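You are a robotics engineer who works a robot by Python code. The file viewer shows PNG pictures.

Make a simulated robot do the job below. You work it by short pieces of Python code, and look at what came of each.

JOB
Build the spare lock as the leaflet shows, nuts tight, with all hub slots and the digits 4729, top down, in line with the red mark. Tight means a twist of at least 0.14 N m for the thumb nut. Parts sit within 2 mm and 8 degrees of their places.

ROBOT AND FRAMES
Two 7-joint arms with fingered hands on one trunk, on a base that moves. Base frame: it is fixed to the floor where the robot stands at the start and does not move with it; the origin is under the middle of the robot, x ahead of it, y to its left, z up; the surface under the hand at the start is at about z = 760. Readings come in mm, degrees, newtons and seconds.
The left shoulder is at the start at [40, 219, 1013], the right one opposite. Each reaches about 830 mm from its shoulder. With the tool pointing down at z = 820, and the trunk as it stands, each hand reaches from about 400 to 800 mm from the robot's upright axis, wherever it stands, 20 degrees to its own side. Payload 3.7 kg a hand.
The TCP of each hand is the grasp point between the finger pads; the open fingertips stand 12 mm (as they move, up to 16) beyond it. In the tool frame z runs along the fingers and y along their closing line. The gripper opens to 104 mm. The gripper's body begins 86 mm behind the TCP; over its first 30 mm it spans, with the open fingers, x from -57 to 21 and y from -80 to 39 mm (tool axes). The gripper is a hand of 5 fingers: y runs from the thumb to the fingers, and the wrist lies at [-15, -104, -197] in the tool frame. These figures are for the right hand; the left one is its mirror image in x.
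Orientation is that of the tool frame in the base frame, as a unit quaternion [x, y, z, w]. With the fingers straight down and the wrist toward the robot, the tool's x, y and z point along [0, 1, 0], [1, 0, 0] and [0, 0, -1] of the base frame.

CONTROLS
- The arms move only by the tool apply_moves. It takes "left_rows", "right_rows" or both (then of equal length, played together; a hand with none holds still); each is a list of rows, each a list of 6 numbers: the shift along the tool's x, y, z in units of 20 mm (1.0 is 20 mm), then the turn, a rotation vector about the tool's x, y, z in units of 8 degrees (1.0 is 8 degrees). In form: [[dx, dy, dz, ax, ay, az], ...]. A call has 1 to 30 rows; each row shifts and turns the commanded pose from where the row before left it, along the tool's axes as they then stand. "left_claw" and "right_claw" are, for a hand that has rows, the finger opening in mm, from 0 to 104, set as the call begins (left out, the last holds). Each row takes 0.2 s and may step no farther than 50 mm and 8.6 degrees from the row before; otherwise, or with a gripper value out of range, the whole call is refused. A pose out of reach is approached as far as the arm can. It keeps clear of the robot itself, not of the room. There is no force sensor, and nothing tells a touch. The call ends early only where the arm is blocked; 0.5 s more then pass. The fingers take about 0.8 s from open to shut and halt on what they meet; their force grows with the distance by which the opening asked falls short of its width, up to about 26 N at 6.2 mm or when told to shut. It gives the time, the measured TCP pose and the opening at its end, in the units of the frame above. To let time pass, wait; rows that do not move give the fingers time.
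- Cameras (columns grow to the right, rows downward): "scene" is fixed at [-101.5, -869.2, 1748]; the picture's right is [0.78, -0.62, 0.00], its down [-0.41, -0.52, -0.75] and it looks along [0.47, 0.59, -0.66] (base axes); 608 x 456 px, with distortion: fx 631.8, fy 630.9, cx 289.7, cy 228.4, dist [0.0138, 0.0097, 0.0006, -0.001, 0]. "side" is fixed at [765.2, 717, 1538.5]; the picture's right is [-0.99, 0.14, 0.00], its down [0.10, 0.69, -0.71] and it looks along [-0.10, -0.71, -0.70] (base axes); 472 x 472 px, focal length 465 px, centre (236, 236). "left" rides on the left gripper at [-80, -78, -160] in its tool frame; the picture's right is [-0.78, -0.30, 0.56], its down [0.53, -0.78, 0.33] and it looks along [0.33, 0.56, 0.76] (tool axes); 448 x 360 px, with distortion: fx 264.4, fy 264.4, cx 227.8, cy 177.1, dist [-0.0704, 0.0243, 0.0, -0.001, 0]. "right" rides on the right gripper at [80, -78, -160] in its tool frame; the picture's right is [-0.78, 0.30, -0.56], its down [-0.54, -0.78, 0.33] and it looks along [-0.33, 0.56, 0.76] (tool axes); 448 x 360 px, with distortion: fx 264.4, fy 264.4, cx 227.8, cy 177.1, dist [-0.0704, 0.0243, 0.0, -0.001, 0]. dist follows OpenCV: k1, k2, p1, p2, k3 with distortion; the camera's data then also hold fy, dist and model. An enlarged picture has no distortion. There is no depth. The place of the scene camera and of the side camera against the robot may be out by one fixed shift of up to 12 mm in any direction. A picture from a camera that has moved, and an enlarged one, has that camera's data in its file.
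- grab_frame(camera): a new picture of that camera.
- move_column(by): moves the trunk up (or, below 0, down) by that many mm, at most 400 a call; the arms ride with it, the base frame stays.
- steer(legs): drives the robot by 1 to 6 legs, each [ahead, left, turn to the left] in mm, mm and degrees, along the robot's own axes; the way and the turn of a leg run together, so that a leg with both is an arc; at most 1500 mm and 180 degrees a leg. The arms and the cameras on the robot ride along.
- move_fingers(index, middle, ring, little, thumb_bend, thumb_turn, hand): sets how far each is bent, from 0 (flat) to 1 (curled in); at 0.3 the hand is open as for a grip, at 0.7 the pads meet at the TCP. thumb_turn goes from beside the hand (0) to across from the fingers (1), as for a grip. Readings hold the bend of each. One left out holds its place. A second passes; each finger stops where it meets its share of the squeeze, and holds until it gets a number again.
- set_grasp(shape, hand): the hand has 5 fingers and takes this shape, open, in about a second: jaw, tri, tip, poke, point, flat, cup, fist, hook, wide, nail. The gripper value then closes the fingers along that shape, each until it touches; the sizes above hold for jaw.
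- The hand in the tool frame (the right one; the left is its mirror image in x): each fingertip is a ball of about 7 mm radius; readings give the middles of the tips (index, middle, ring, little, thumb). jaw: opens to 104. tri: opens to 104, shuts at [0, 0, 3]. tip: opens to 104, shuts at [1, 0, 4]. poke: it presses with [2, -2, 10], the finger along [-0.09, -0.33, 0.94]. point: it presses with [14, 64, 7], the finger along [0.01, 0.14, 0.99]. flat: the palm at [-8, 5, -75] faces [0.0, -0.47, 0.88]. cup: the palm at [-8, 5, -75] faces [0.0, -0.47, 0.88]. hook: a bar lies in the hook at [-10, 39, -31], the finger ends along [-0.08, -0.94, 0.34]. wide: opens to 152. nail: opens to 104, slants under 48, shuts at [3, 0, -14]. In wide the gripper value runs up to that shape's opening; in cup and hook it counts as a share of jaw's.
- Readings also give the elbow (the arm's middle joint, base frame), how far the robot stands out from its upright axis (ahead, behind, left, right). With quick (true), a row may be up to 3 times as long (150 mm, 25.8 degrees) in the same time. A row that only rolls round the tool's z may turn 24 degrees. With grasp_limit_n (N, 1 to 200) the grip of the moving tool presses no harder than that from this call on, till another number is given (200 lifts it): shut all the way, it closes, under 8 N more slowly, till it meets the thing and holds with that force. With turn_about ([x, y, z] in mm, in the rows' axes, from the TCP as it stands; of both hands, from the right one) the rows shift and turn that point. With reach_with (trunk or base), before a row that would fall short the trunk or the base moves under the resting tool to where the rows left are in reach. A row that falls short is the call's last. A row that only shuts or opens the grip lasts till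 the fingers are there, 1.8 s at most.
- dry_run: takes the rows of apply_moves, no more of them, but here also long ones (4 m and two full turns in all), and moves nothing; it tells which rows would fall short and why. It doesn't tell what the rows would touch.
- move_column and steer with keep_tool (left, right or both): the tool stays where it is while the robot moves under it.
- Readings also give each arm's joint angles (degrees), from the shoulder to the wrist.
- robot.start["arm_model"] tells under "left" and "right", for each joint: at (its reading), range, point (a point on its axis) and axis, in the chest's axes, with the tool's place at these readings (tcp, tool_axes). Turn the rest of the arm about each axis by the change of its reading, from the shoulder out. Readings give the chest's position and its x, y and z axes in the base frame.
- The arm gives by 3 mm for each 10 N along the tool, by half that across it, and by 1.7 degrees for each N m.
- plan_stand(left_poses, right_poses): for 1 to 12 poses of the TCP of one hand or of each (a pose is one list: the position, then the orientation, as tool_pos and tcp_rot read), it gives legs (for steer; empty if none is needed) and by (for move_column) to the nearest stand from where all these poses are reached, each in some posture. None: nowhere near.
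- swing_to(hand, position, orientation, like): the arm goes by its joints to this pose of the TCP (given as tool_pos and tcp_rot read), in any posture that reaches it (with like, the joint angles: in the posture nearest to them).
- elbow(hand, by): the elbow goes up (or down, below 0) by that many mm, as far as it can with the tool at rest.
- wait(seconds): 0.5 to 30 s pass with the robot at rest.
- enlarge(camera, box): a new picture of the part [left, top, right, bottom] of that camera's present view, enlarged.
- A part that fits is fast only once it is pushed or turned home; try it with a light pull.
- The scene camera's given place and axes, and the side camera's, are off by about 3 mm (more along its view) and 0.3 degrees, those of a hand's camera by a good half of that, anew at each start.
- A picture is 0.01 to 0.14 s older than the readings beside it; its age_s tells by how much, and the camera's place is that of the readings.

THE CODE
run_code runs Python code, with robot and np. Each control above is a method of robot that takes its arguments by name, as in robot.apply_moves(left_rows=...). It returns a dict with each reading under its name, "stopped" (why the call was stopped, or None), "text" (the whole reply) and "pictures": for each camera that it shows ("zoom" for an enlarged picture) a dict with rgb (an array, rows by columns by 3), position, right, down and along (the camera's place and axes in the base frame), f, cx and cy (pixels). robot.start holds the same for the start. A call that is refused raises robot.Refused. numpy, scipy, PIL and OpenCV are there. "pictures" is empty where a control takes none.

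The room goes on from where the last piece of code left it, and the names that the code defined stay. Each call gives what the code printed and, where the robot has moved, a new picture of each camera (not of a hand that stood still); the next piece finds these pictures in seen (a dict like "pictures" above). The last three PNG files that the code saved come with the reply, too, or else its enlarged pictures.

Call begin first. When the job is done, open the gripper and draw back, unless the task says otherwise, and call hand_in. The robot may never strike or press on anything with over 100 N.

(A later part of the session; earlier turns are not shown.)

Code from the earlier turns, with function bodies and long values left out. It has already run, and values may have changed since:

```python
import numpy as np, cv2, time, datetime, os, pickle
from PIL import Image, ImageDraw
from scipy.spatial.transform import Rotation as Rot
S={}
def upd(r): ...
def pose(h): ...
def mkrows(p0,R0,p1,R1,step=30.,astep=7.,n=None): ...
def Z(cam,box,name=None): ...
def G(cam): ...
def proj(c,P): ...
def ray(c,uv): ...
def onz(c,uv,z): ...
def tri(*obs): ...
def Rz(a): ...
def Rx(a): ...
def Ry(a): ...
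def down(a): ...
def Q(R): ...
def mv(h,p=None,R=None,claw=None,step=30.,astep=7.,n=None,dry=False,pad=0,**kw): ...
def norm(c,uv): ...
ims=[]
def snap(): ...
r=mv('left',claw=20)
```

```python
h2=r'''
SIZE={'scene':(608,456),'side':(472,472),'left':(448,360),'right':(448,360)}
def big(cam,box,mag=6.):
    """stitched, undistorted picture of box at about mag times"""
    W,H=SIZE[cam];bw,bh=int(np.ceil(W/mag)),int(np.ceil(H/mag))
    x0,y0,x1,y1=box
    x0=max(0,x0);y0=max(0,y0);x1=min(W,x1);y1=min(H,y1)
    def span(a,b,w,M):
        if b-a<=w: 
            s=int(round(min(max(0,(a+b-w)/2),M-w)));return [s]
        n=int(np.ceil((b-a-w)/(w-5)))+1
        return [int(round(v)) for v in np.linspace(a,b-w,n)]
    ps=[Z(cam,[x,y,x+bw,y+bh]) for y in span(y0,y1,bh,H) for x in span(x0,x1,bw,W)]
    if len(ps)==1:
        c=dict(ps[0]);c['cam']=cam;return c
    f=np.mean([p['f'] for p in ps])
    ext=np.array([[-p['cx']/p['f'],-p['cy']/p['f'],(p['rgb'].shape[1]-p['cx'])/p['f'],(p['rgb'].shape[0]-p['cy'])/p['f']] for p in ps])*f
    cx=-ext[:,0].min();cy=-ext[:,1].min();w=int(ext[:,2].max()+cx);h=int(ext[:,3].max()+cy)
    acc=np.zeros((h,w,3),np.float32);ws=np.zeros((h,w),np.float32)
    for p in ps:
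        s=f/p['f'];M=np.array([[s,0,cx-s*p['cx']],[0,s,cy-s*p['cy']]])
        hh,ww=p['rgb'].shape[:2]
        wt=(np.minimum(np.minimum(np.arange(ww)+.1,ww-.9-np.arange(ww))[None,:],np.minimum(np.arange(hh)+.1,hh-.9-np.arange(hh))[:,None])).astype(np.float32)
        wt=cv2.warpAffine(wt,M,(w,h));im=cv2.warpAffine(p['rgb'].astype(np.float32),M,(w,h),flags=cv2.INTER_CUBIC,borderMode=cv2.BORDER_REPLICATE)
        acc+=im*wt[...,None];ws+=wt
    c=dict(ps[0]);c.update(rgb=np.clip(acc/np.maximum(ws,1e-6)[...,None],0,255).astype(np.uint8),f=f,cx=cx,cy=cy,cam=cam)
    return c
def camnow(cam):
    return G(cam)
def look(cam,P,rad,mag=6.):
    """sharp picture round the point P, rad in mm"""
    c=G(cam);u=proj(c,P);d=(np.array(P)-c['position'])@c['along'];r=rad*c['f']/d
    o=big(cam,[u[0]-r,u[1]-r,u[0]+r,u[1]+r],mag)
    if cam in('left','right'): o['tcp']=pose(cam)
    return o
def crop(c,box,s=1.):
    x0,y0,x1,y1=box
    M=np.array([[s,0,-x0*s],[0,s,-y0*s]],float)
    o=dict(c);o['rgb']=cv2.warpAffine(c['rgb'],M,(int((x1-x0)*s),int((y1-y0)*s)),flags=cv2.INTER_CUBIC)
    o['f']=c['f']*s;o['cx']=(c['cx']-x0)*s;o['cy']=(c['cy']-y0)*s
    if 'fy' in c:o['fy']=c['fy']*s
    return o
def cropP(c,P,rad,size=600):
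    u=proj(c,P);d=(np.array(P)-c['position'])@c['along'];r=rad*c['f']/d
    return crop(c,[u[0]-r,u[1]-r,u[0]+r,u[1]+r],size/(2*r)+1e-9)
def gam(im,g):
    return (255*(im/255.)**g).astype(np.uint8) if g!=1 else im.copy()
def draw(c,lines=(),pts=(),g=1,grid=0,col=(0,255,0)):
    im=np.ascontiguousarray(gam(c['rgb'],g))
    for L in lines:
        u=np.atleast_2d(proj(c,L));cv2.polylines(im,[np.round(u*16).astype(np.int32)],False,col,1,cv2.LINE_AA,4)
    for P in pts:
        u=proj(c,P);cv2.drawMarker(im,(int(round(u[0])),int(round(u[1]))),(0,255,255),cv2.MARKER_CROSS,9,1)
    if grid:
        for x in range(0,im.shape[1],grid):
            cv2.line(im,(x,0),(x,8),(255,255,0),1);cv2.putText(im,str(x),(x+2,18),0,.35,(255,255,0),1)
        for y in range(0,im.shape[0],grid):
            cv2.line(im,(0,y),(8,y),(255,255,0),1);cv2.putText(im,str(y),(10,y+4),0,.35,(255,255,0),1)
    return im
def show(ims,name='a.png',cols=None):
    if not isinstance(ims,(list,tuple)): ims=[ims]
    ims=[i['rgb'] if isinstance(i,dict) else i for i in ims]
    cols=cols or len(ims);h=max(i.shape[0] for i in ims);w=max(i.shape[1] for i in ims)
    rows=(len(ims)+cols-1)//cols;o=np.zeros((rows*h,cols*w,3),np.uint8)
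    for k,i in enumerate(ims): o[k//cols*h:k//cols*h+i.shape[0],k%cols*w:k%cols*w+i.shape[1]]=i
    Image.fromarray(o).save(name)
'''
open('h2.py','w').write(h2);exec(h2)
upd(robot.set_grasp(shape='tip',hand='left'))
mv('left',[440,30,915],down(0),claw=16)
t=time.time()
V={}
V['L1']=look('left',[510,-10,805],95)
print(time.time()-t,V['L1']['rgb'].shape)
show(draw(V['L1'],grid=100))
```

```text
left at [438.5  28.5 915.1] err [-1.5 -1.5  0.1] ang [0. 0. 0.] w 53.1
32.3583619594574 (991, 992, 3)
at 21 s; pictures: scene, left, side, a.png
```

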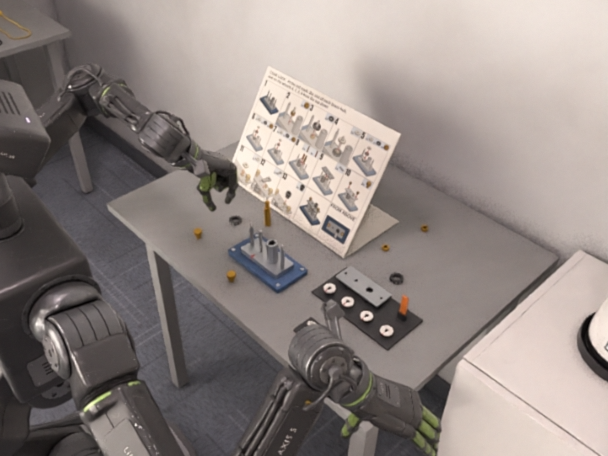

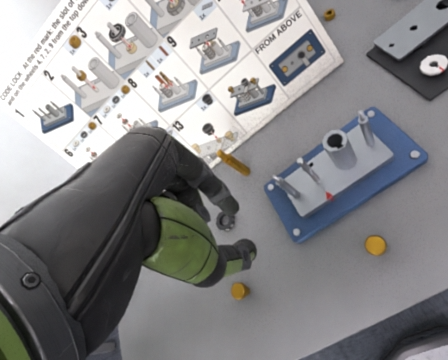

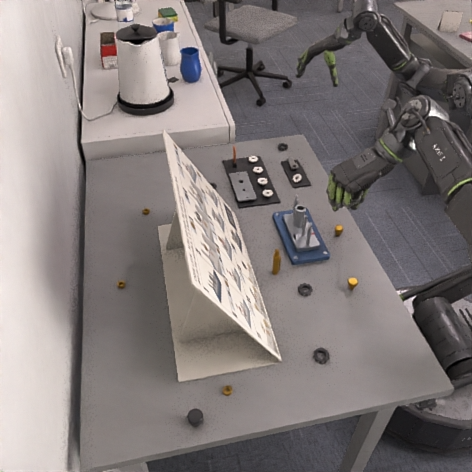

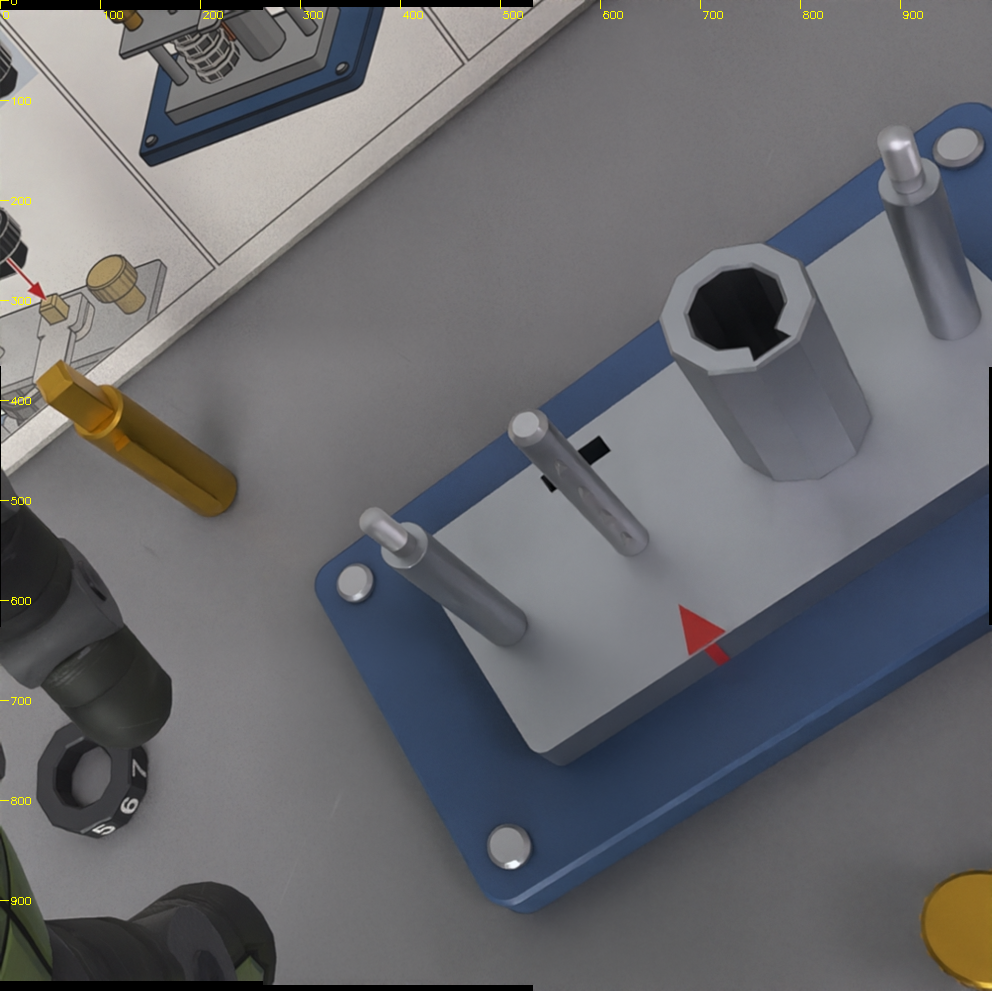

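```python
upd(robot.wait(seconds=0.5))
V['L1']=big('left',[255,100,440,250],4.5)
V['sc']=big('scene',[220,220,320,296])
V['sd']=big('side',[264,192,342,270])
show(draw(V['L1'],grid=100),'a.png')
show([draw(crop(V['sc'],[0,0,608,456],1.6),grid=100),draw(crop(V['sd'],[0,0,472,472],1.6),grid=100)],'b.png')
```

```text
at 21 s; pictures: scene, left, side, a.png, b.png
```

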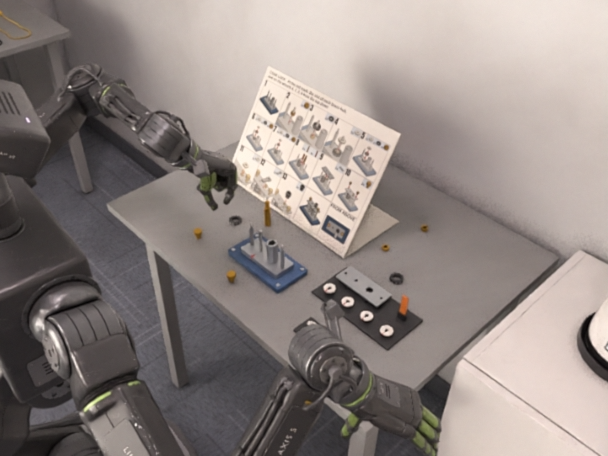

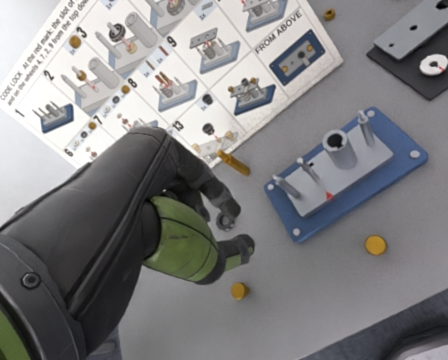

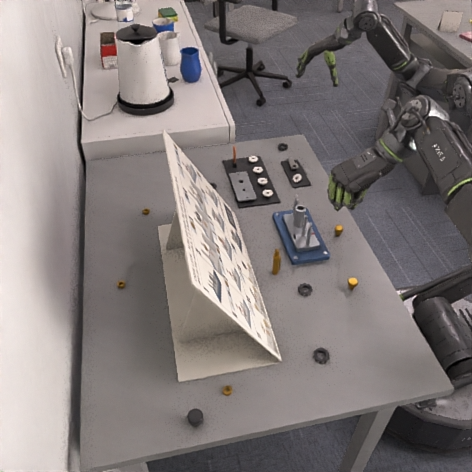

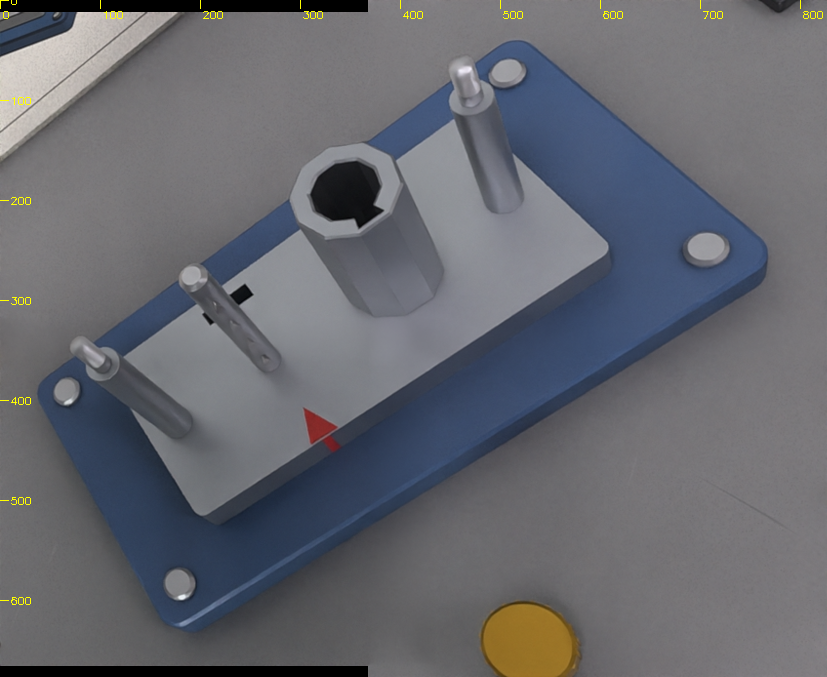

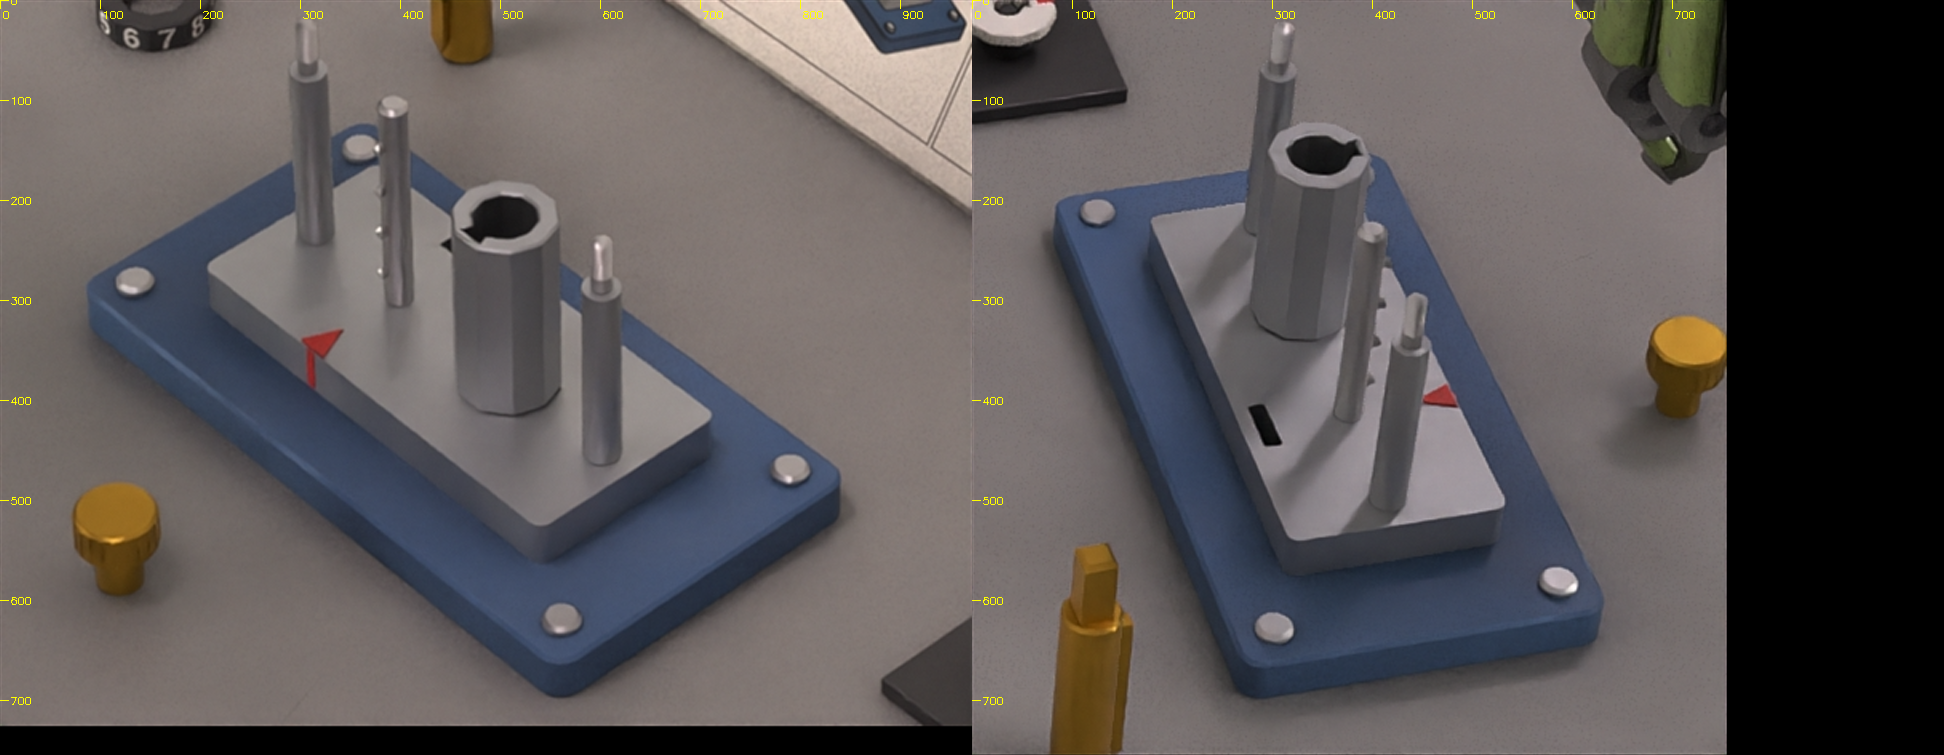

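```python
sc16=crop(V['sc'],[0,0,608,456],1.6);sd16=crop(V['sd'],[0,0,472,472],1.6)
F={ 'sFL':[(179,582),(135,279),(1559-972,580)],
 'sBL':[(66,391),(360,146),(1274-972,627)],
 'sBR':[(507,72),(790,467),(1098-972,211)],
 'sFR':[(706,247),(562,617),None],
 'tri':[(303,407),(344,330),(1422-972,400)],
 'shaft':[(193,276),(393,103),(1372-972,230)],
 'tube':[(346,190),(505,216),(1319-972,155)],
 'studL':[(80,345),(306,22),(1416-972,298)],
 'studR':[(461,65),(603,240),(1284-972,27)],
}
P0={}
for k,v in F.items():
    obs=[(c,u) for c,u in zip([V['L1'],sc16,sd16],v) if u is not None]
    P,e=tri(*obs);P0[k]=P;print(k,P,e, tri(*obs[:2])[0], tri(*obs[1:])[0] if len(obs)>2 else '')
```

```text
sFL [456.4   24.83 769.2 ] [2.34, 5.76, 3.85] [455.85  27.18 766.49] [455.    23.96 768.46]
sBL [526.77  30.1  769.12] [2.3, 6.05, 4.2] [524.33  30.57 769.86] [525.57  29.28 768.05]
sBR [ 537.97 -120.72  769.14] [2.23, 5.77, 3.69] [ 535.2  -120.21  770.61] [ 536.94 -120.97  768.2 ]
sFR [ 465.61 -125.19  769.67] [3.77, 3.77] [ 465.61 -125.19  769.67] 
tri [477.9  -29.15 780.28] [2.69, 5.27, 3.0] [477.28 -27.8  778.78] [476.34 -30.15 779.39]
shaft [495.99 -27.78 839.54] [1.8, 5.55, 4.07] [493.15 -27.52 840.95] [495.01 -28.43 838.79]
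tube [498.61 -66.   830.42] [1.86, 5.5, 3.85] [495.88 -65.59 831.81] [497.64 -66.45 829.68]
studL [493.68   2.25 844.96] [1.72, 5.6, 4.29] [490.7    2.35 846.44] [492.73   1.49 844.18]
studR [501.18 -98.04 844.67] [1.75, 5.14, 3.59] [498.65 -97.48 845.83] [500.28 -98.5  843.96]
at 21 s; pictures: none, as the robot has not moved
```

```python
C=np.array([497,-48,790.])
def viewlock(h,name,mag=4.):
    upd(robot.wait(seconds=0.5))
    c=G(h)
    pts=[P0[k] for k in('sFL','sBL','sBR','sFR','studL','studR')]
    u=proj(c,pts);m=14
    o=big(h,[u[:,0].min()-m,u[:,1].min()-m,u[:,0].max()+m,u[:,1].max()+m],mag)
    o['tcp']=pose(h);V[name]=o;return o
V['L1']['tcp']=pose('left')
for name,yaw,off in [('L2',-40,[-70,55,115]),('L3',-80,[-70,55,115]),('L4',-100,[-50,40,140])]:
    R=down(yaw);p=C-R@np.array(off,float)
    r=mv('left',p,R,dry=True)
    if 'every row' not in r['text']: break
    mv('left',p,R); print(S['left_joint angles'])
    viewlock('left',name)
show([draw(V[k],pts=P0.values()) for k in('L2','L3','L4') if k in V])
```

```text
every row is in reach
left fingertips at the last pose, as now bent (base frame): [[509.0, 32.0, 901.0], [501.0, 51.0, 952.0], [510.0, 66.0, 961.0], [516.0, 75.0, 967.0], [486.0, 52.0, 902.0]]
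left at [499.   41.2 905.1] err [-0.86  0.22  0.1 ] ang [ 0.05 -0.1  -0.1 ] w 14.7
[96.6, 34.9, -81.2, 103.6, 79.4, -68.6, 31.6]
every row is in reach
left fingertips at the last pose, as now bent (base frame): [[557.0, 4.0, 901.0], [563.0, 25.0, 952.0], [579.0, 30.0, 960.0], [590.0, 33.0, 967.0], [553.0, 35.0, 902.0]]
left at [553.5  18.7 904.7] err [-2.89  0.38 -0.3 ] ang [-0.22 -0.13 -0.13] w 14.7
[90.6, 21.5, -72.2, 68.9, 104.0, -75.3, -33.1]
every row is in reach
left fingertips at the last pose, as now bent (base frame): [[548.0, -31.0, 926.0], [561.0, -14.0, 977.0], [578.0, -14.0, 985.0], [590.0, -15.0, 992.0], [555.0, -1.0, 927.0]]
left at [553.  -16.4 929.5] err [-0.19  0.89 -0.5 ] ang [ 0.32 -0.26 -0.21] w 14.7
[94.8, 8.5, -70.7, 48.4, 111.6, -88.3, -56.5]
at 27 s; pictures: scene, left, side, a.png
```

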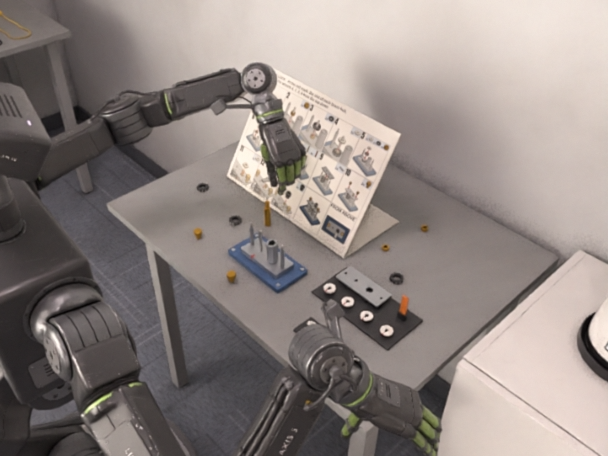

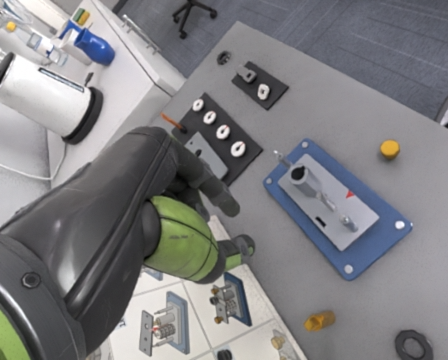

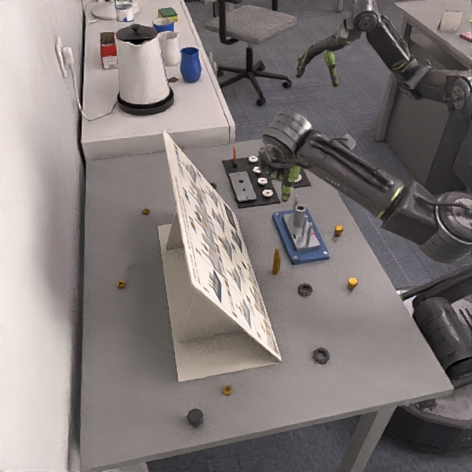

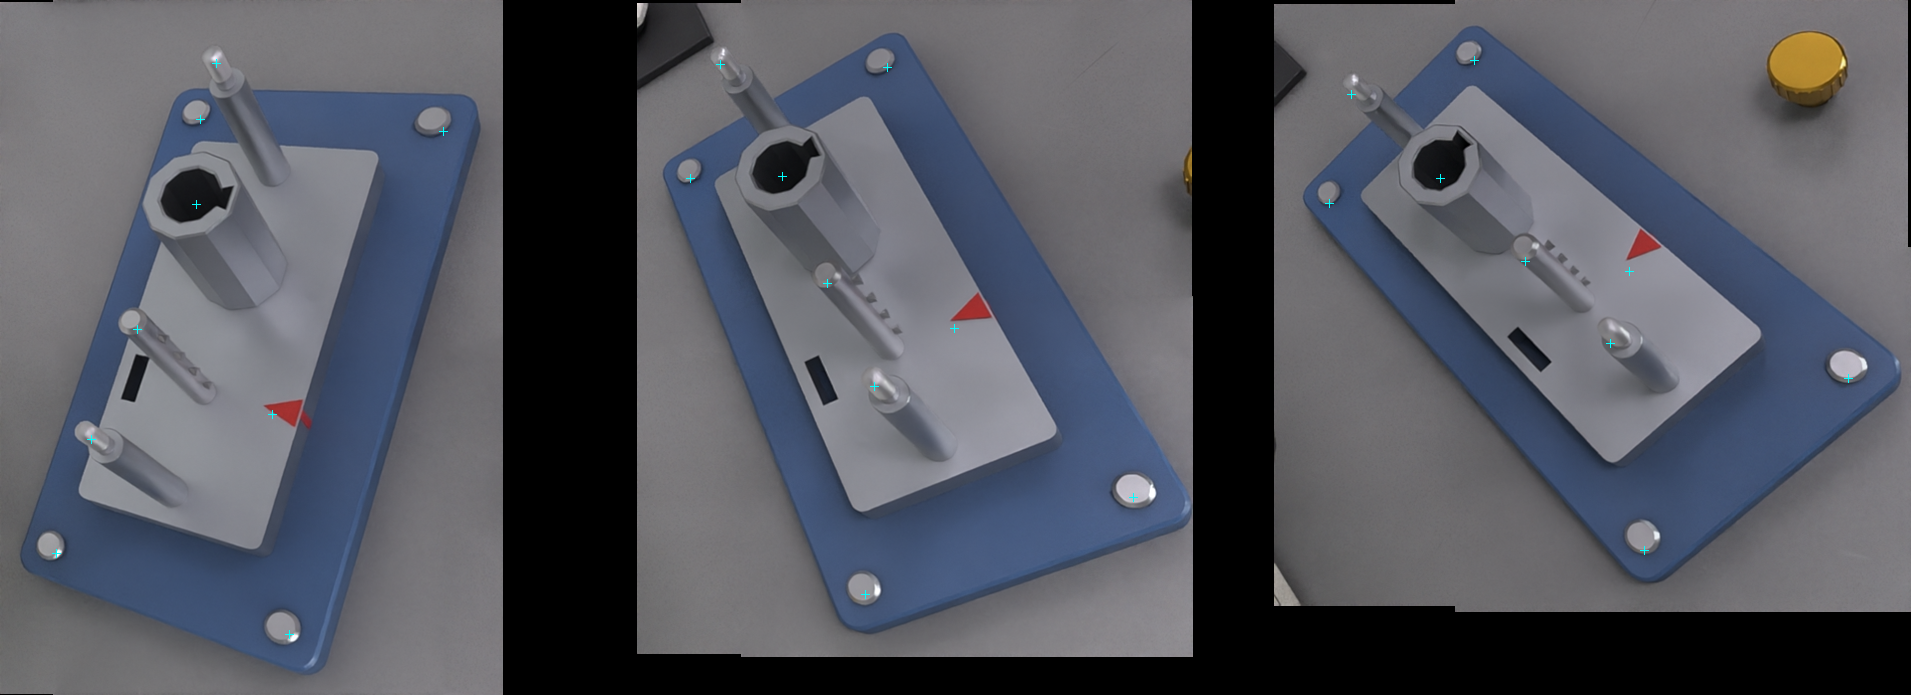

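```python
mv('left',[430,250,980],down(-30))
upd(robot.set_grasp(shape='tip',hand='right'))
mv('right',[380,-420,960],down(0),claw=16)
for name,yaw,off in [('R1',0,[75,55,120]),('R2',40,[70,55,115]),('R3',80,[70,55,115]),('R4',100,[50,40,140])]:
    R=down(yaw);p=C-R@np.array(off,float)
    r=mv('right',p,R,dry=True)
    if 'every row' not in r['text']: break
    mv('right',p,R); print(S['right_joint angles'])
    viewlock('right',name)
show([draw(V[k],pts=P0.values()) for k in('R1','R2','R3','R4') if k in V],cols=2)
```

```text
left at [428.2 251.9 979.2] err [-1.8  1.9 -0.8] ang [ 0.17 -0.3   0.  ] w 14.7
right at [ 380.9 -419.4  960.5] err [0.9 0.6 0.5] ang [-0.16 -0.32 -0.16] w 15.5
every row is in reach
right fingertips at the last pose, as now bent (base frame): [[455.0, -122.0, 908.0], [437.0, -132.0, 959.0], [434.0, -148.0, 968.0], [433.0, -159.0, 974.0], [426.0, -123.0, 909.0]]
right at [ 440.2 -122.4  910.3] err [-1.8  0.6  0.3] ang [-0.24 -0.24 -0.16] w 17.2
[-42.9, 143.0, 57.6, 124.2, 81.3, -64.0, 86.9]
every row is in reach
right fingertips at the last pose, as now bent (base frame): [[510.0, -126.0, 903.0], [502.0, -146.0, 954.0], [510.0, -160.0, 962.0], [516.0, -169.0, 968.0], [487.0, -147.0, 904.0]]
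right at [ 498.5 -137.6  907.4] err [-1.36 -0.62  2.4 ] ang [ 0.06 -0.15  0.2 ] w 17.2
[-55.0, 133.7, 62.4, 105.8, 102.3, -47.1, 16.5]
right hand would fall short: row 6 (row 6: joint 1, 2 at its end (1 is at the shoulder); short by 4.0 mm and 2.0 degrees; another posture of the arm reaches the last pose; with reach_with the robot looks for a place from which the rows are in reach)
right fingertips at the last pose, as now bent (base frame): [[557.0, -99.0, 903.0], [564.0, -120.0, 954.0], [579.0, -125.0, 962.0], [590.0, -128.0, 968.0], [553.0, -130.0, 904.0]]
at 40 s; pictures: scene, right, left, side, a.png
```

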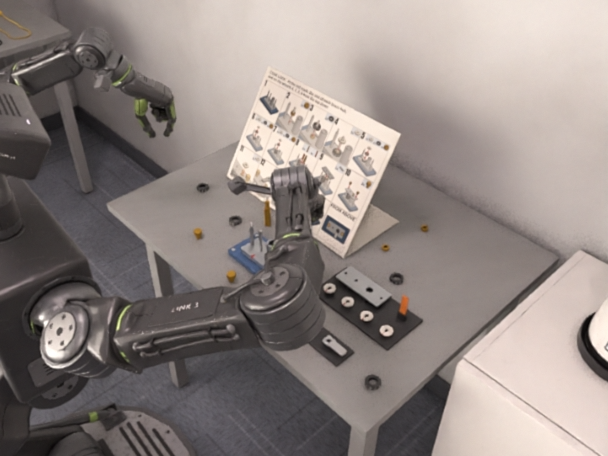

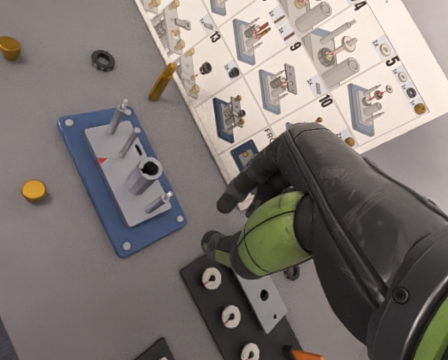

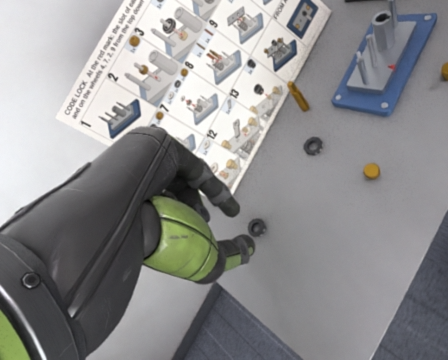

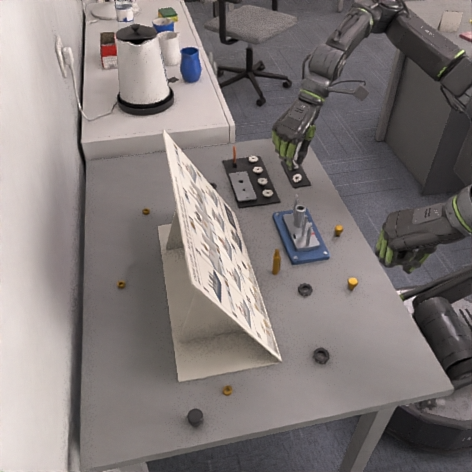

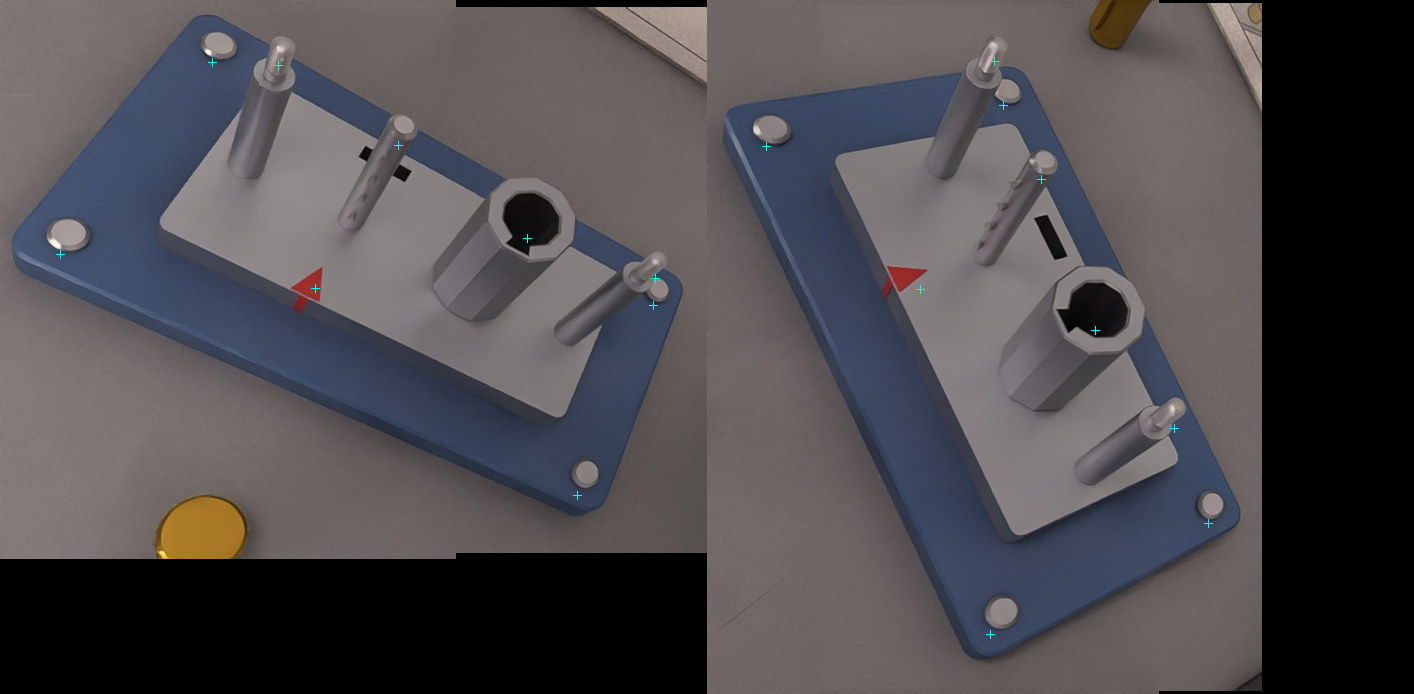

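```python
h3=r'''
from scipy.optimize import least_squares
from scipy.ndimage import map_coordinates, gaussian_filter
def camR(c): return np.array([c['right'],c['down'],c['along']]).T
def orth(R):
    u,s,v=np.linalg.svd(R);return u@v
def setcam(c,pos,R):
    o=dict(c);o['position']=np.array(pos,float);o['right'],o['down'],o['along']=R.T;return o
def rv(v): return Rot.from_rotvec(np.radians(v)).as_matrix()
def rvec(R): return np.degrees(Rot.from_matrix(R).as_rotvec())
def pert(c,d,about=None):
    """shift d[:3] and turn d[3:] (deg) in base axes, about a point"""
    R=rv(d[3:6]);a=c['position'] if about is None else np.array(about)
    return setcam(c,a+R@(c['position']-a)+d[:3],R@orth(camR(c)))
_sm={}
def smooth(c,s=1.0):
    k=(id(c['rgb']),s)
    if k not in _sm:
        if len(_sm)>40:_sm.clear()
        im=np.sqrt(c['rgb'].astype(np.float32)/255.)*255
        _sm[k]=(cv2.GaussianBlur(im,(0,0),s),c['rgb'])
    return _sm[k][0]
def edges(c,P,T,w=5,thr=1.5,s=1.0,near=0.5):
    """for the 3D points P with tangents T find the image edge; gives point, normal, strength"""
    u=np.atleast_2d(proj(c,P));t=np.atleast_2d(proj(c,P+0.05*T))-u;t/=np.linalg.norm(t,axis=1)[:,None]+1e-12
    n=np.c_[-t[:,1],t[:,0]];im=smooth(c,s);ss=np.arange(-w-1,w+1.01,.5)
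    prof=0
    for k in(-1.5,0,1.5):
        q=u[:,None,:]+n[:,None,:]*ss[None,:,None]+t[:,None,:]*k
        prof=prof+cv2.remap(im,q[...,0].astype(np.float32),q[...,1].astype(np.float32),cv2.INTER_CUBIC,borderMode=cv2.BORDER_REPLICATE)/3
    g=np.linalg.norm(prof[:,2:]-prof[:,:-2],axis=2)/np.sqrt(3);sg=ss[1:-1]
    pk=(g[:,1:-1]>=g[:,2:])&(g[:,1:-1]>=g[:,:-2])
    sc=g[:,1:-1]*pk*(1-near*(sg[1:-1]/w)**2)
    i=sc.argmax(1)+1;a=np.arange(len(u));g0,g1,g2=g[a,i-1],g[a,i],g[a,i+1]
    off=sg[i]+.5*np.clip(.5*(g0-g2)/(g0-2*g1+g2-1e-9),-1,1)
    H,W=im.shape[:2]
    ok=(sc.max(1)>thr)&(u[:,0]>w+3)&(u[:,1]>w+3)&(u[:,0]<W-w-4)&(u[:,1]<H-w-4)
    return u+n*off[:,None],n,np.where(ok,np.minimum(g1/5,1),0)
def seg(a,b,n=8,m=0.12):
    a=np.array(a,float);b=np.array(b,float);s=np.linspace(m,1-m,n)[:,None]
    return a+(b-a)*s,np.tile((b-a)/np.linalg.norm(b-a),(n,1))
def circ(c,r,n=24,a0=0,a1=360):
    a=np.radians(a0+(a1-a0)*(np.arange(n)+.5)/n)
    return np.array(c,float)+r*np.c_[np.cos(a),np.sin(a),0*a],np.c_[-np.sin(a),np.cos(a),0*a]
def polyv(c,ap,ph,N=10):
    """corners of a polygon with a face normal at angle ph"""
    a=np.radians(ph+(np.arange(N+1)-.5)*360/N);return np.array(c,float)+ap/np.cos(np.pi/N)*np.c_[np.cos(a),np.sin(a),0*a]
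def cat(L): return np.vstack([l[0] for l in L]),np.vstack([l[1] for l in L])
def poly(v,n=3,m=.22,skip=()): return cat([seg(v[i],v[i+1],n,m) for i in range(len(v)-1) if i not in skip])
def sil(c,r,z0,z1,eye,n=8):
    d=np.array(eye[:2])-np.array(c[:2]);L=np.linalg.norm(d);d=d/L;t=np.array([-d[1],d[0]]);s=min(r/L,.99);o=[]
    for k in(-1,1):
        q=np.array(c[:2])+r*(s*d+k*np.sqrt(1-s*s)*t);o.append(seg([*q,z0],[*q,z1],n,0.02))
    return cat(o)
def hidden(P,eye,cyls):
    """P hidden by upright cylinders (x,y,r,z0,z1)?"""
    h=np.zeros(len(P),bool);D=eye-P
    for x,y,r,z0,z1 in cyls:
        o=P[:,:2]-[x,y];a=(D[:,:2]**2).sum(1);b=(o*D[:,:2]).sum(1);cc=(o**2).sum(1)-r*r;q=b*b-a*cc
        s=np.sqrt(np.maximum(q,0));t0=(-b-s)/a;t1=(-b+s)/a
        za=(z0-P[:,2])/D[:,2];zb=(z1-P[:,2])/D[:,2];lo=np.maximum(np.maximum(t0,np.minimum(za,zb)),0);hi=np.minimum(t1,np.maximum(za,zb))
        h|=(q>0)&(hi>lo+1e-4)
    return h
def dots(c,P,g=1,col=(0,255,0),im=None):
    im=np.ascontiguousarray(gam(c['rgb'],g)) if im is None else im
    for u in np.atleast_2d(proj(c,P)): cv2.circle(im,(int(u[0]*16),int(u[1]*16)),12,col,-1,cv2.LINE_AA,4)
    return im
'''
open('h3.py','w').write(h3);exec(h3)
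names=['sFL','sBL','sBR','sFR','tri','shaft','tube']
K={'L1':[F[k][0] for k in names],
'L2':[(283,626),(51,545),(196,112),(433,120),(263,405),(132,320),(191,196)],
'L3':[(x-637,y) for x,y in[(1133,490),(863,587),(689,170),(880,60),(950,321),(826,274),(780,167)]],
'L4':[(x-1274,y) for x,y in[(1847,366),(1642,536),(1328,191),(1468,51),(1626,261),(1525,247),(1438,165)]],
'R1':[(68,234),(218,44),(657,290),(585,473),(322,267),(403,125),(531,219)],
'R2':[(x-707,y) for x,y in[(771,129),(1008,90),(1211,504),(1001,611),(928,270),(1044,160),(1099,309)]],
'sc':[tuple(np.array(F[k][1])/1.6) for k in names],
'sd':[None if F[k][2] is None else tuple(np.array(F[k][2])/1.6) for k in names]}
vk=list(K)
def res(x):
    P=x[:21].reshape(7,3);o=[]
    for j,k in enumerate(vk):
        d=x[21+6*j:27+6*j];c=pert(V[k],d)
        for i,u in enumerate(K[k]):
            if u is not None:o+=list((proj(c,P[i])-u)/0.8)
        o+=list(d/(np.array([1.5]*3+[.25]*3) if k[0] in'LR' else np.array([8]*3+[.3]*3)))
    return np.array(o)
x0=np.r_[np.array([P0[k] for k in names]).ravel(),np.zeros(6*len(vk))]
s=least_squares(res,x0);print(s.cost)
PB=dict(zip(names,s.x[:21].reshape(7,3)));print(PB)
VD={k:s.x[21+6*j:27+6*j] for j,k in enumerate(vk)}
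for k in vk:print(k,VD[k])
print(np.linalg.norm(PB['sFL']-PB['sFR']),np.linalg.norm(PB['sBL']-PB['sBR']),np.linalg.norm(PB['sFL']-PB['sBL']),np.linalg.norm(PB['shaft'][:2]-PB['tube'][:2]))
d=PB['sFL']-PB['sFR']+PB['sBL']-PB['sBR'];print(np.degrees(np.arctan2(-d[0],d[1])))
```

```text
35.743232787318185
{'sFL': array([457.29,  25.01, 773.18]), 'sBL': array([527.  ,  30.05, 773.3 ]), 'sBR': array([ 537.88, -119.38,  773.2 ]), 'sFR': array([ 467.98, -124.36,  773.63]), 'tri': array([479.17, -28.48, 784.16]), 'shaft': array([496.23, -27.14, 842.82]), 'tube': array([498.93, -65.07, 833.81])}
L1 [ 0.98  0.57 -0.28  0.01  0.15  0.  ]
L2 [-0.02  1.16 -0.21  0.05  0.05  0.05]
L3 [ 0.69  0.47 -0.87  0.09 -0.13  0.05]
L4 [ 1.69  0.95 -0.28  0.22 -0.13  0.14]
R1 [-2.39 -0.73  0.5  -0.02  0.22 -0.05]
R2 [-0.74 -2.54  1.55 -0.13  0.21 -0.13]
sc [ 3.81  6.99 -6.58  0.06 -0.28 -0.16]
sd [-9.68 -3.42 -5.37 -0.13 -0.26  0.07]
149.74665580743985 149.8247455039993 69.89362569584615 38.02757304814726
4.128729510999903
at 40 s; pictures: none, as the robot has not moved
```

```python
LO=np.array([PB['shaft'][0],PB['shaft'][1],784.0]);LYAW=4.13;LR=Rz(LYAW)
VC={k:pert(V[k],VD[k]) for k in vk}
def toL(P): return (np.array(P)-LO)@LR
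def frL(P): return np.array(P,float)@LR.T+LO
for k in names:print(k,toL(PB[k]))
c=VC['L2']
for u in [(135,355),(149,357),(135,402),(121,400),(263,405),(302,399),(294,428),(80,492),(262,549),(378,155),(195,143)]:print(u,toL(onz(c,u,784)))
for u in [(234,186),(226,210),(222,187),(215,204),(205,152),(238,180)]:print(u,toL(onz(c,u,834)))
print(toL(tri((VC['L1'],(104,363)),(VC['R1'],(274,74)),(VC['R2'],(984-707,73)))[0]))
print(toL(tri((VC['L1'],(471,100)),(VC['R1'],(638,276)),(VC['R2'],(1155-707,423)))[0]))
```

```text
sFL [-35.09  54.82 -10.82]
sBL [ 34.8   54.82 -10.7 ]
sBR [ 34.89 -95.   -10.8 ]
sFR [-35.18 -94.93 -10.37]
tri [-17.11  -0.11   0.16]
shaft [ 0.    0.   58.82]
tube [ -0.04 -38.03  49.81]
(135, 355) [23.39 -6.9   0.  ]
(149, 357) [18.97 -7.15  0.  ]
(135, 402) [18.72  7.22  0.  ]
(121, 400) [23.1  7.6  0. ]
(263, 405) [-16.82  -0.18   0.  ]
(302, 399) [-26.15  -4.11   0.  ]
(294, 428) [-26.35   4.22   0.  ]
(80, 492) [26.23 37.66  0.  ]
(262, 549) [-27.5  38.    0. ]
(378, 155) [-26.61 -77.74   0.  ]
(195, 143) [ 26.71 -78.2    0.  ]
(234, 186) [-10.22 -41.52  50.  ]
(226, 210) [-10.17 -34.92  50.  ]
(222, 187) [ -7.35 -40.98  50.  ]
(215, 204) [ -7.   -36.24  50.  ]
(205, 152) [ -0.14 -50.25  50.  ]
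(238, 180) [-10.72 -43.22  50.  ]
[ 0.03 29.82 50.12]
[  0.43 -70.01  49.31]
at 40 s; pictures: none, as the robot has not moved
```

```python
h4=r'''
def lock_edges(m,eye,parts='all'):
    """edge samples of the bare lock, lock frame"""
    L=[]
    bx,by0,by1=m['bx'],m['by0'],m['by1']
    L+=[seg([bx,by0,0],[bx,by1,0],24,.04),seg([-bx,by0,0],[-bx,by1,0],24,.04),seg([-bx,by0,0],[bx,by0,0],12,.08),seg([-bx,by1,0],[bx,by1,0],12,.08)]
    L+=[poly(np.array([[m['t0'],0,m['tz']],[m['t1'],m['tw'],m['tz']],[m['t1'],-m['tw'],m['tz']],[m['t0'],0,m['tz']]]),5,.2,skip=(1,))]
    L+=[poly(np.array([[m['s0'],-m['sw'],0],[m['s1'],-m['sw'],0],[m['s1'],m['sw'],0],[m['s0'],m['sw'],0],[m['s0'],-m['sw'],0]]),4,.25)]
    L+=[sil([0,0],m['rs'],3,55,eye,12)]
    for y in(m['pl'],m['pr']): L+=[sil([0,y],m['rp'],3,46,eye,12)]
    L+=[poly(polyv([0,m['ty'],m['th']],m['ti'],180),3,skip=(0,1,9))]
    L+=[poly(polyv([0,m['ty'],m['th']-.4],m['to'],180),3)]
    for x in(-35,35):
        for y in(55,-95):
            L+=[circ([x,y,m['sz']],m['sr'],14)]
    P,T=cat(L)
    cy=[(0,0,m['rs']-.2,0,59),(0,m['pl'],m['rp']-.2,0,50),(0,m['pr'],m['rp']-.2,0,50),(0,m['ty'],m['to']-.5,0,m['th']-1),(0,m['pl'],3,50,63),(0,m['pr'],3,50,63)]
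    return P,T,cy
'''
open('h4.py','w').write(h4);exec(h4)
M=dict(bx=27,by0=-78,by1=38,t0=-17,t1=-26.2,tw=4.2,tz=0.1,s0=18.8,s1=23.2,sw=7.2,rs=3.0,pl=30,pr=-70,rp=4.5,ty=-38,th=50,ti=7.4,to=12,sz=-11.3,sr=4.4)
mk=list(M)
def camL(c): return setcam(c,toL(c['position']),LR.T@orth(camR(c)))
VL={k:camL(VC[k]) for k in vk}
for it,w in enumerate((5,3,2.5)):
    obs={}
    for k in vk:
        c=VL[k];P,T,cy=lock_edges(M,c['position']);u,n,wt=edges(c,P,T,w=w);wt=wt*~hidden(P,c['position'],cy);obs[k]=(u,n,wt)
    def res(x):
        m=dict(zip(mk,x[:len(mk)]));o=[]
        for j,k in enumerate(vk):
            d=x[len(mk)+6*j:len(mk)+6*j+6];c=pert(VL[k],d,[0,-20,10]);P,T,cy=lock_edges(m,c['position']);u,n,wt=obs[k]
            o.append(((proj(c,P)-u)*n).sum(1)*wt)
        return np.concatenate(o)
    s=least_squares(res,np.r_[[M[k] for k in mk],np.zeros(6*len(vk))],loss='cauchy',f_scale=0.5)
    M=dict(zip(mk,s.x[:len(mk)]))
    for j,k in enumerate(vk): VL[k]=pert(VL[k],s.x[len(mk)+6*j:len(mk)+6*j+6],[0,-20,10])
    r=s.fun[s.fun!=0];print(np.median(abs(r)),{k:round(v,2) for k,v in M.items()})
ims=[]
for k in('L3','R1'):
    c=crop(VL[k],[0,0,700,660],1.35);P,T,cy=lock_edges(M,c['position']);ims.append(dots(c,P[~hidden(P,c['position'],cy)]))
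show(ims)
```

```text
0.18167250806076907 {'bx': np.float64(27.04), 'by0': np.float64(-79.04), 'by1': np.float64(39.0), 't0': np.float64(-16.87), 't1': np.float64(-36.08), 'tw': np.float64(8.45), 'tz': np.float64(0.2), 's0': np.float64(18.83), 's1': np.float64(23.18), 'sw': np.float64(7.16), 'rs': np.float64(3.46), 'pl': np.float64(29.99), 'pr': np.float64(-69.97), 'rp': np.float64(4.44), 'ty': np.float64(-37.93), 'th': np.float64(50.18), 'ti': np.float64(7.22), 'to': np.float64(11.76), 'sz': np.float64(-10.98), 'sr': np.float64(4.36)}
0.17621630257394674 {'bx': np.float64(27.05), 'by0': np.float64(-79.05), 'by1': np.float64(39.01), 't0': np.float64(-17.09), 't1': np.float64(-819.68), 'tw': np.float64(353.1), 'tz': np.float64(0.23), 's0': np.float64(18.84), 's1': np.float64(23.2), 'sw': np.float64(7.16), 'rs': np.float64(3.46), 'pl': np.float64(29.99), 'pr': np.float64(-69.98), 'rp': np.float64(4.44), 'ty': np.float64(-37.93), 'th': np.float64(50.19), 'ti': np.float64(7.21), 'to': np.float64(11.75), 'sz': np.float64(-10.97), 'sr': np.float64(4.38)}
0.1662664444699778 {'bx': np.float64(27.05), 'by0': np.float64(-79.06), 'by1': np.float64(39.01), 't0': np.float64(-6525.28), 't1': np.float64(-11305.44), 'tw': np.float64(-2041.59), 'tz': np.float64(-3347.77), 's0': np.float64(18.84), 's1': np.float64(23.2), 'sw': np.float64(7.16), 'rs': np.float64(3.46), 'pl': np.float64(29.99), 'pr': np.float64(-70.0), 'rp': np.float64(4.45), 'ty': np.float64(-37.95), 'th': np.float64(50.15), 'ti': np.float64(7.22), 'to': np.float64(11.76), 'sz': np.float64(-10.93), 'sr': np.float64(4.39)}
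at 40 s; pictures: a.png
```

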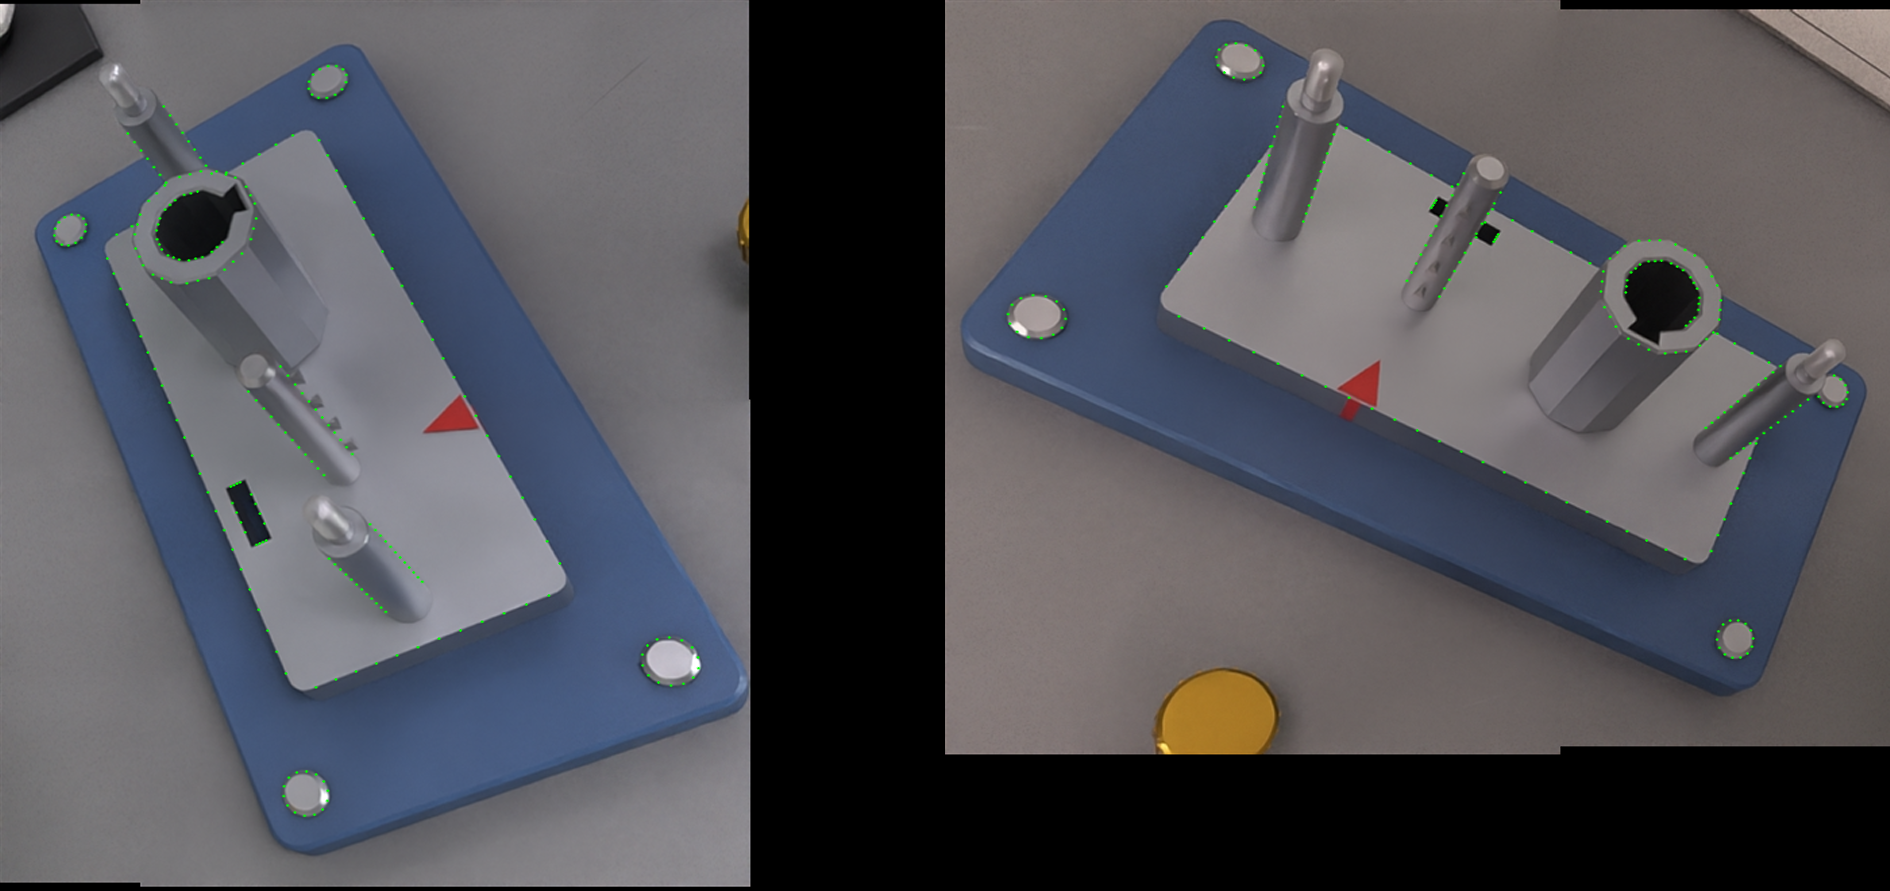

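```python
M.update(bx=27.03,by0=-79.03,by1=39.02,t0=-17,t1=-26.2,tw=4.1,tz=.2,pl=30,pr=-70,ty=-38,th=50.1)
M={k:float(v) for k,v in M.items()}
HE=[(k,'left' if k[0]=='L' else 'right',{a:b for a,b in V[k].items() if a!='rgb'},{a:b for a,b in VL[k].items() if a!='rgb'}) for k in vk if k[0] in 'LR']
def handeye(HE,verbose=True):
    def res(x,out=False):
        lo=x[:3];lr=Rz(x[3]);o=[]
        for k,h,c,cl in HE:
            d=x[4:10] if h=='left' else x[10:16]
            Rc=orth(camR(c));p=c['position']+Rc@d[:3];R=Rc@rv(d[3:])
            pt=lo+lr@cl['position'];Rt=lr@camR(cl)
            # compare at the TCP (192 mm along the view)
            a=np.array([4,34,192.])
            e=np.r_[(p+R@a)-(pt+Rt@a),rvec(R@Rt.T)]
            if out:print(k,e)
            o+=list(e/np.array([.7]*3+[.15]*3))
        o+=list(x[4:16]/np.array(([1.5]*3+[.2]*3)*2))
        return np.array(o)
    s=least_squares(res,np.r_[LO,LYAW,np.zeros(12)]);
    if verbose:res(s.x,True);print(s.x)
    return s.x
x=handeye(HE)
for k in('L1','L2','R1'):
    c=V[k];p,R=c['tcp'];print(k,R.T@(c['position']-p),(R.T@camR(c)).ravel())
```

```text
L1 [-0.59  0.12 -0.05 -0.06  0.03 -0.02]
L2 [ 0.49 -0.12  0.19  0.03 -0.05 -0.02]
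L3 [ 0.1   0.74  0.4  -0.03  0.1   0.06]
L4 [-0.74 -1.   -0.37 -0.01 -0.05 -0.04]
R1 [ 0.59  0.19  0.44 -0.03  0.01 -0.04]
R2 [ 0.15  0.07 -0.61  0.   -0.03  0.03]
[494.89 -27.18 783.43   4.18   0.85   1.21  -0.1   -0.13  -0.03   0.    -0.05   2.82  -2.26  -0.18  -0.08   0.03]
L1 [ -79.05  -79.45 -160.6 ] [-0.78  0.54  0.33 -0.3  -0.78  0.56  0.56  0.33  0.76]
L2 [ -80.95  -78.65 -160.91] [-0.78  0.54  0.34 -0.3  -0.78  0.56  0.56  0.33  0.76]
R1 [  80.6   -77.75 -161.27] [-0.78 -0.54 -0.33  0.3  -0.78  0.56 -0.56  0.33  0.76]
at 40 s; pictures: none, as the robot has not moved
```

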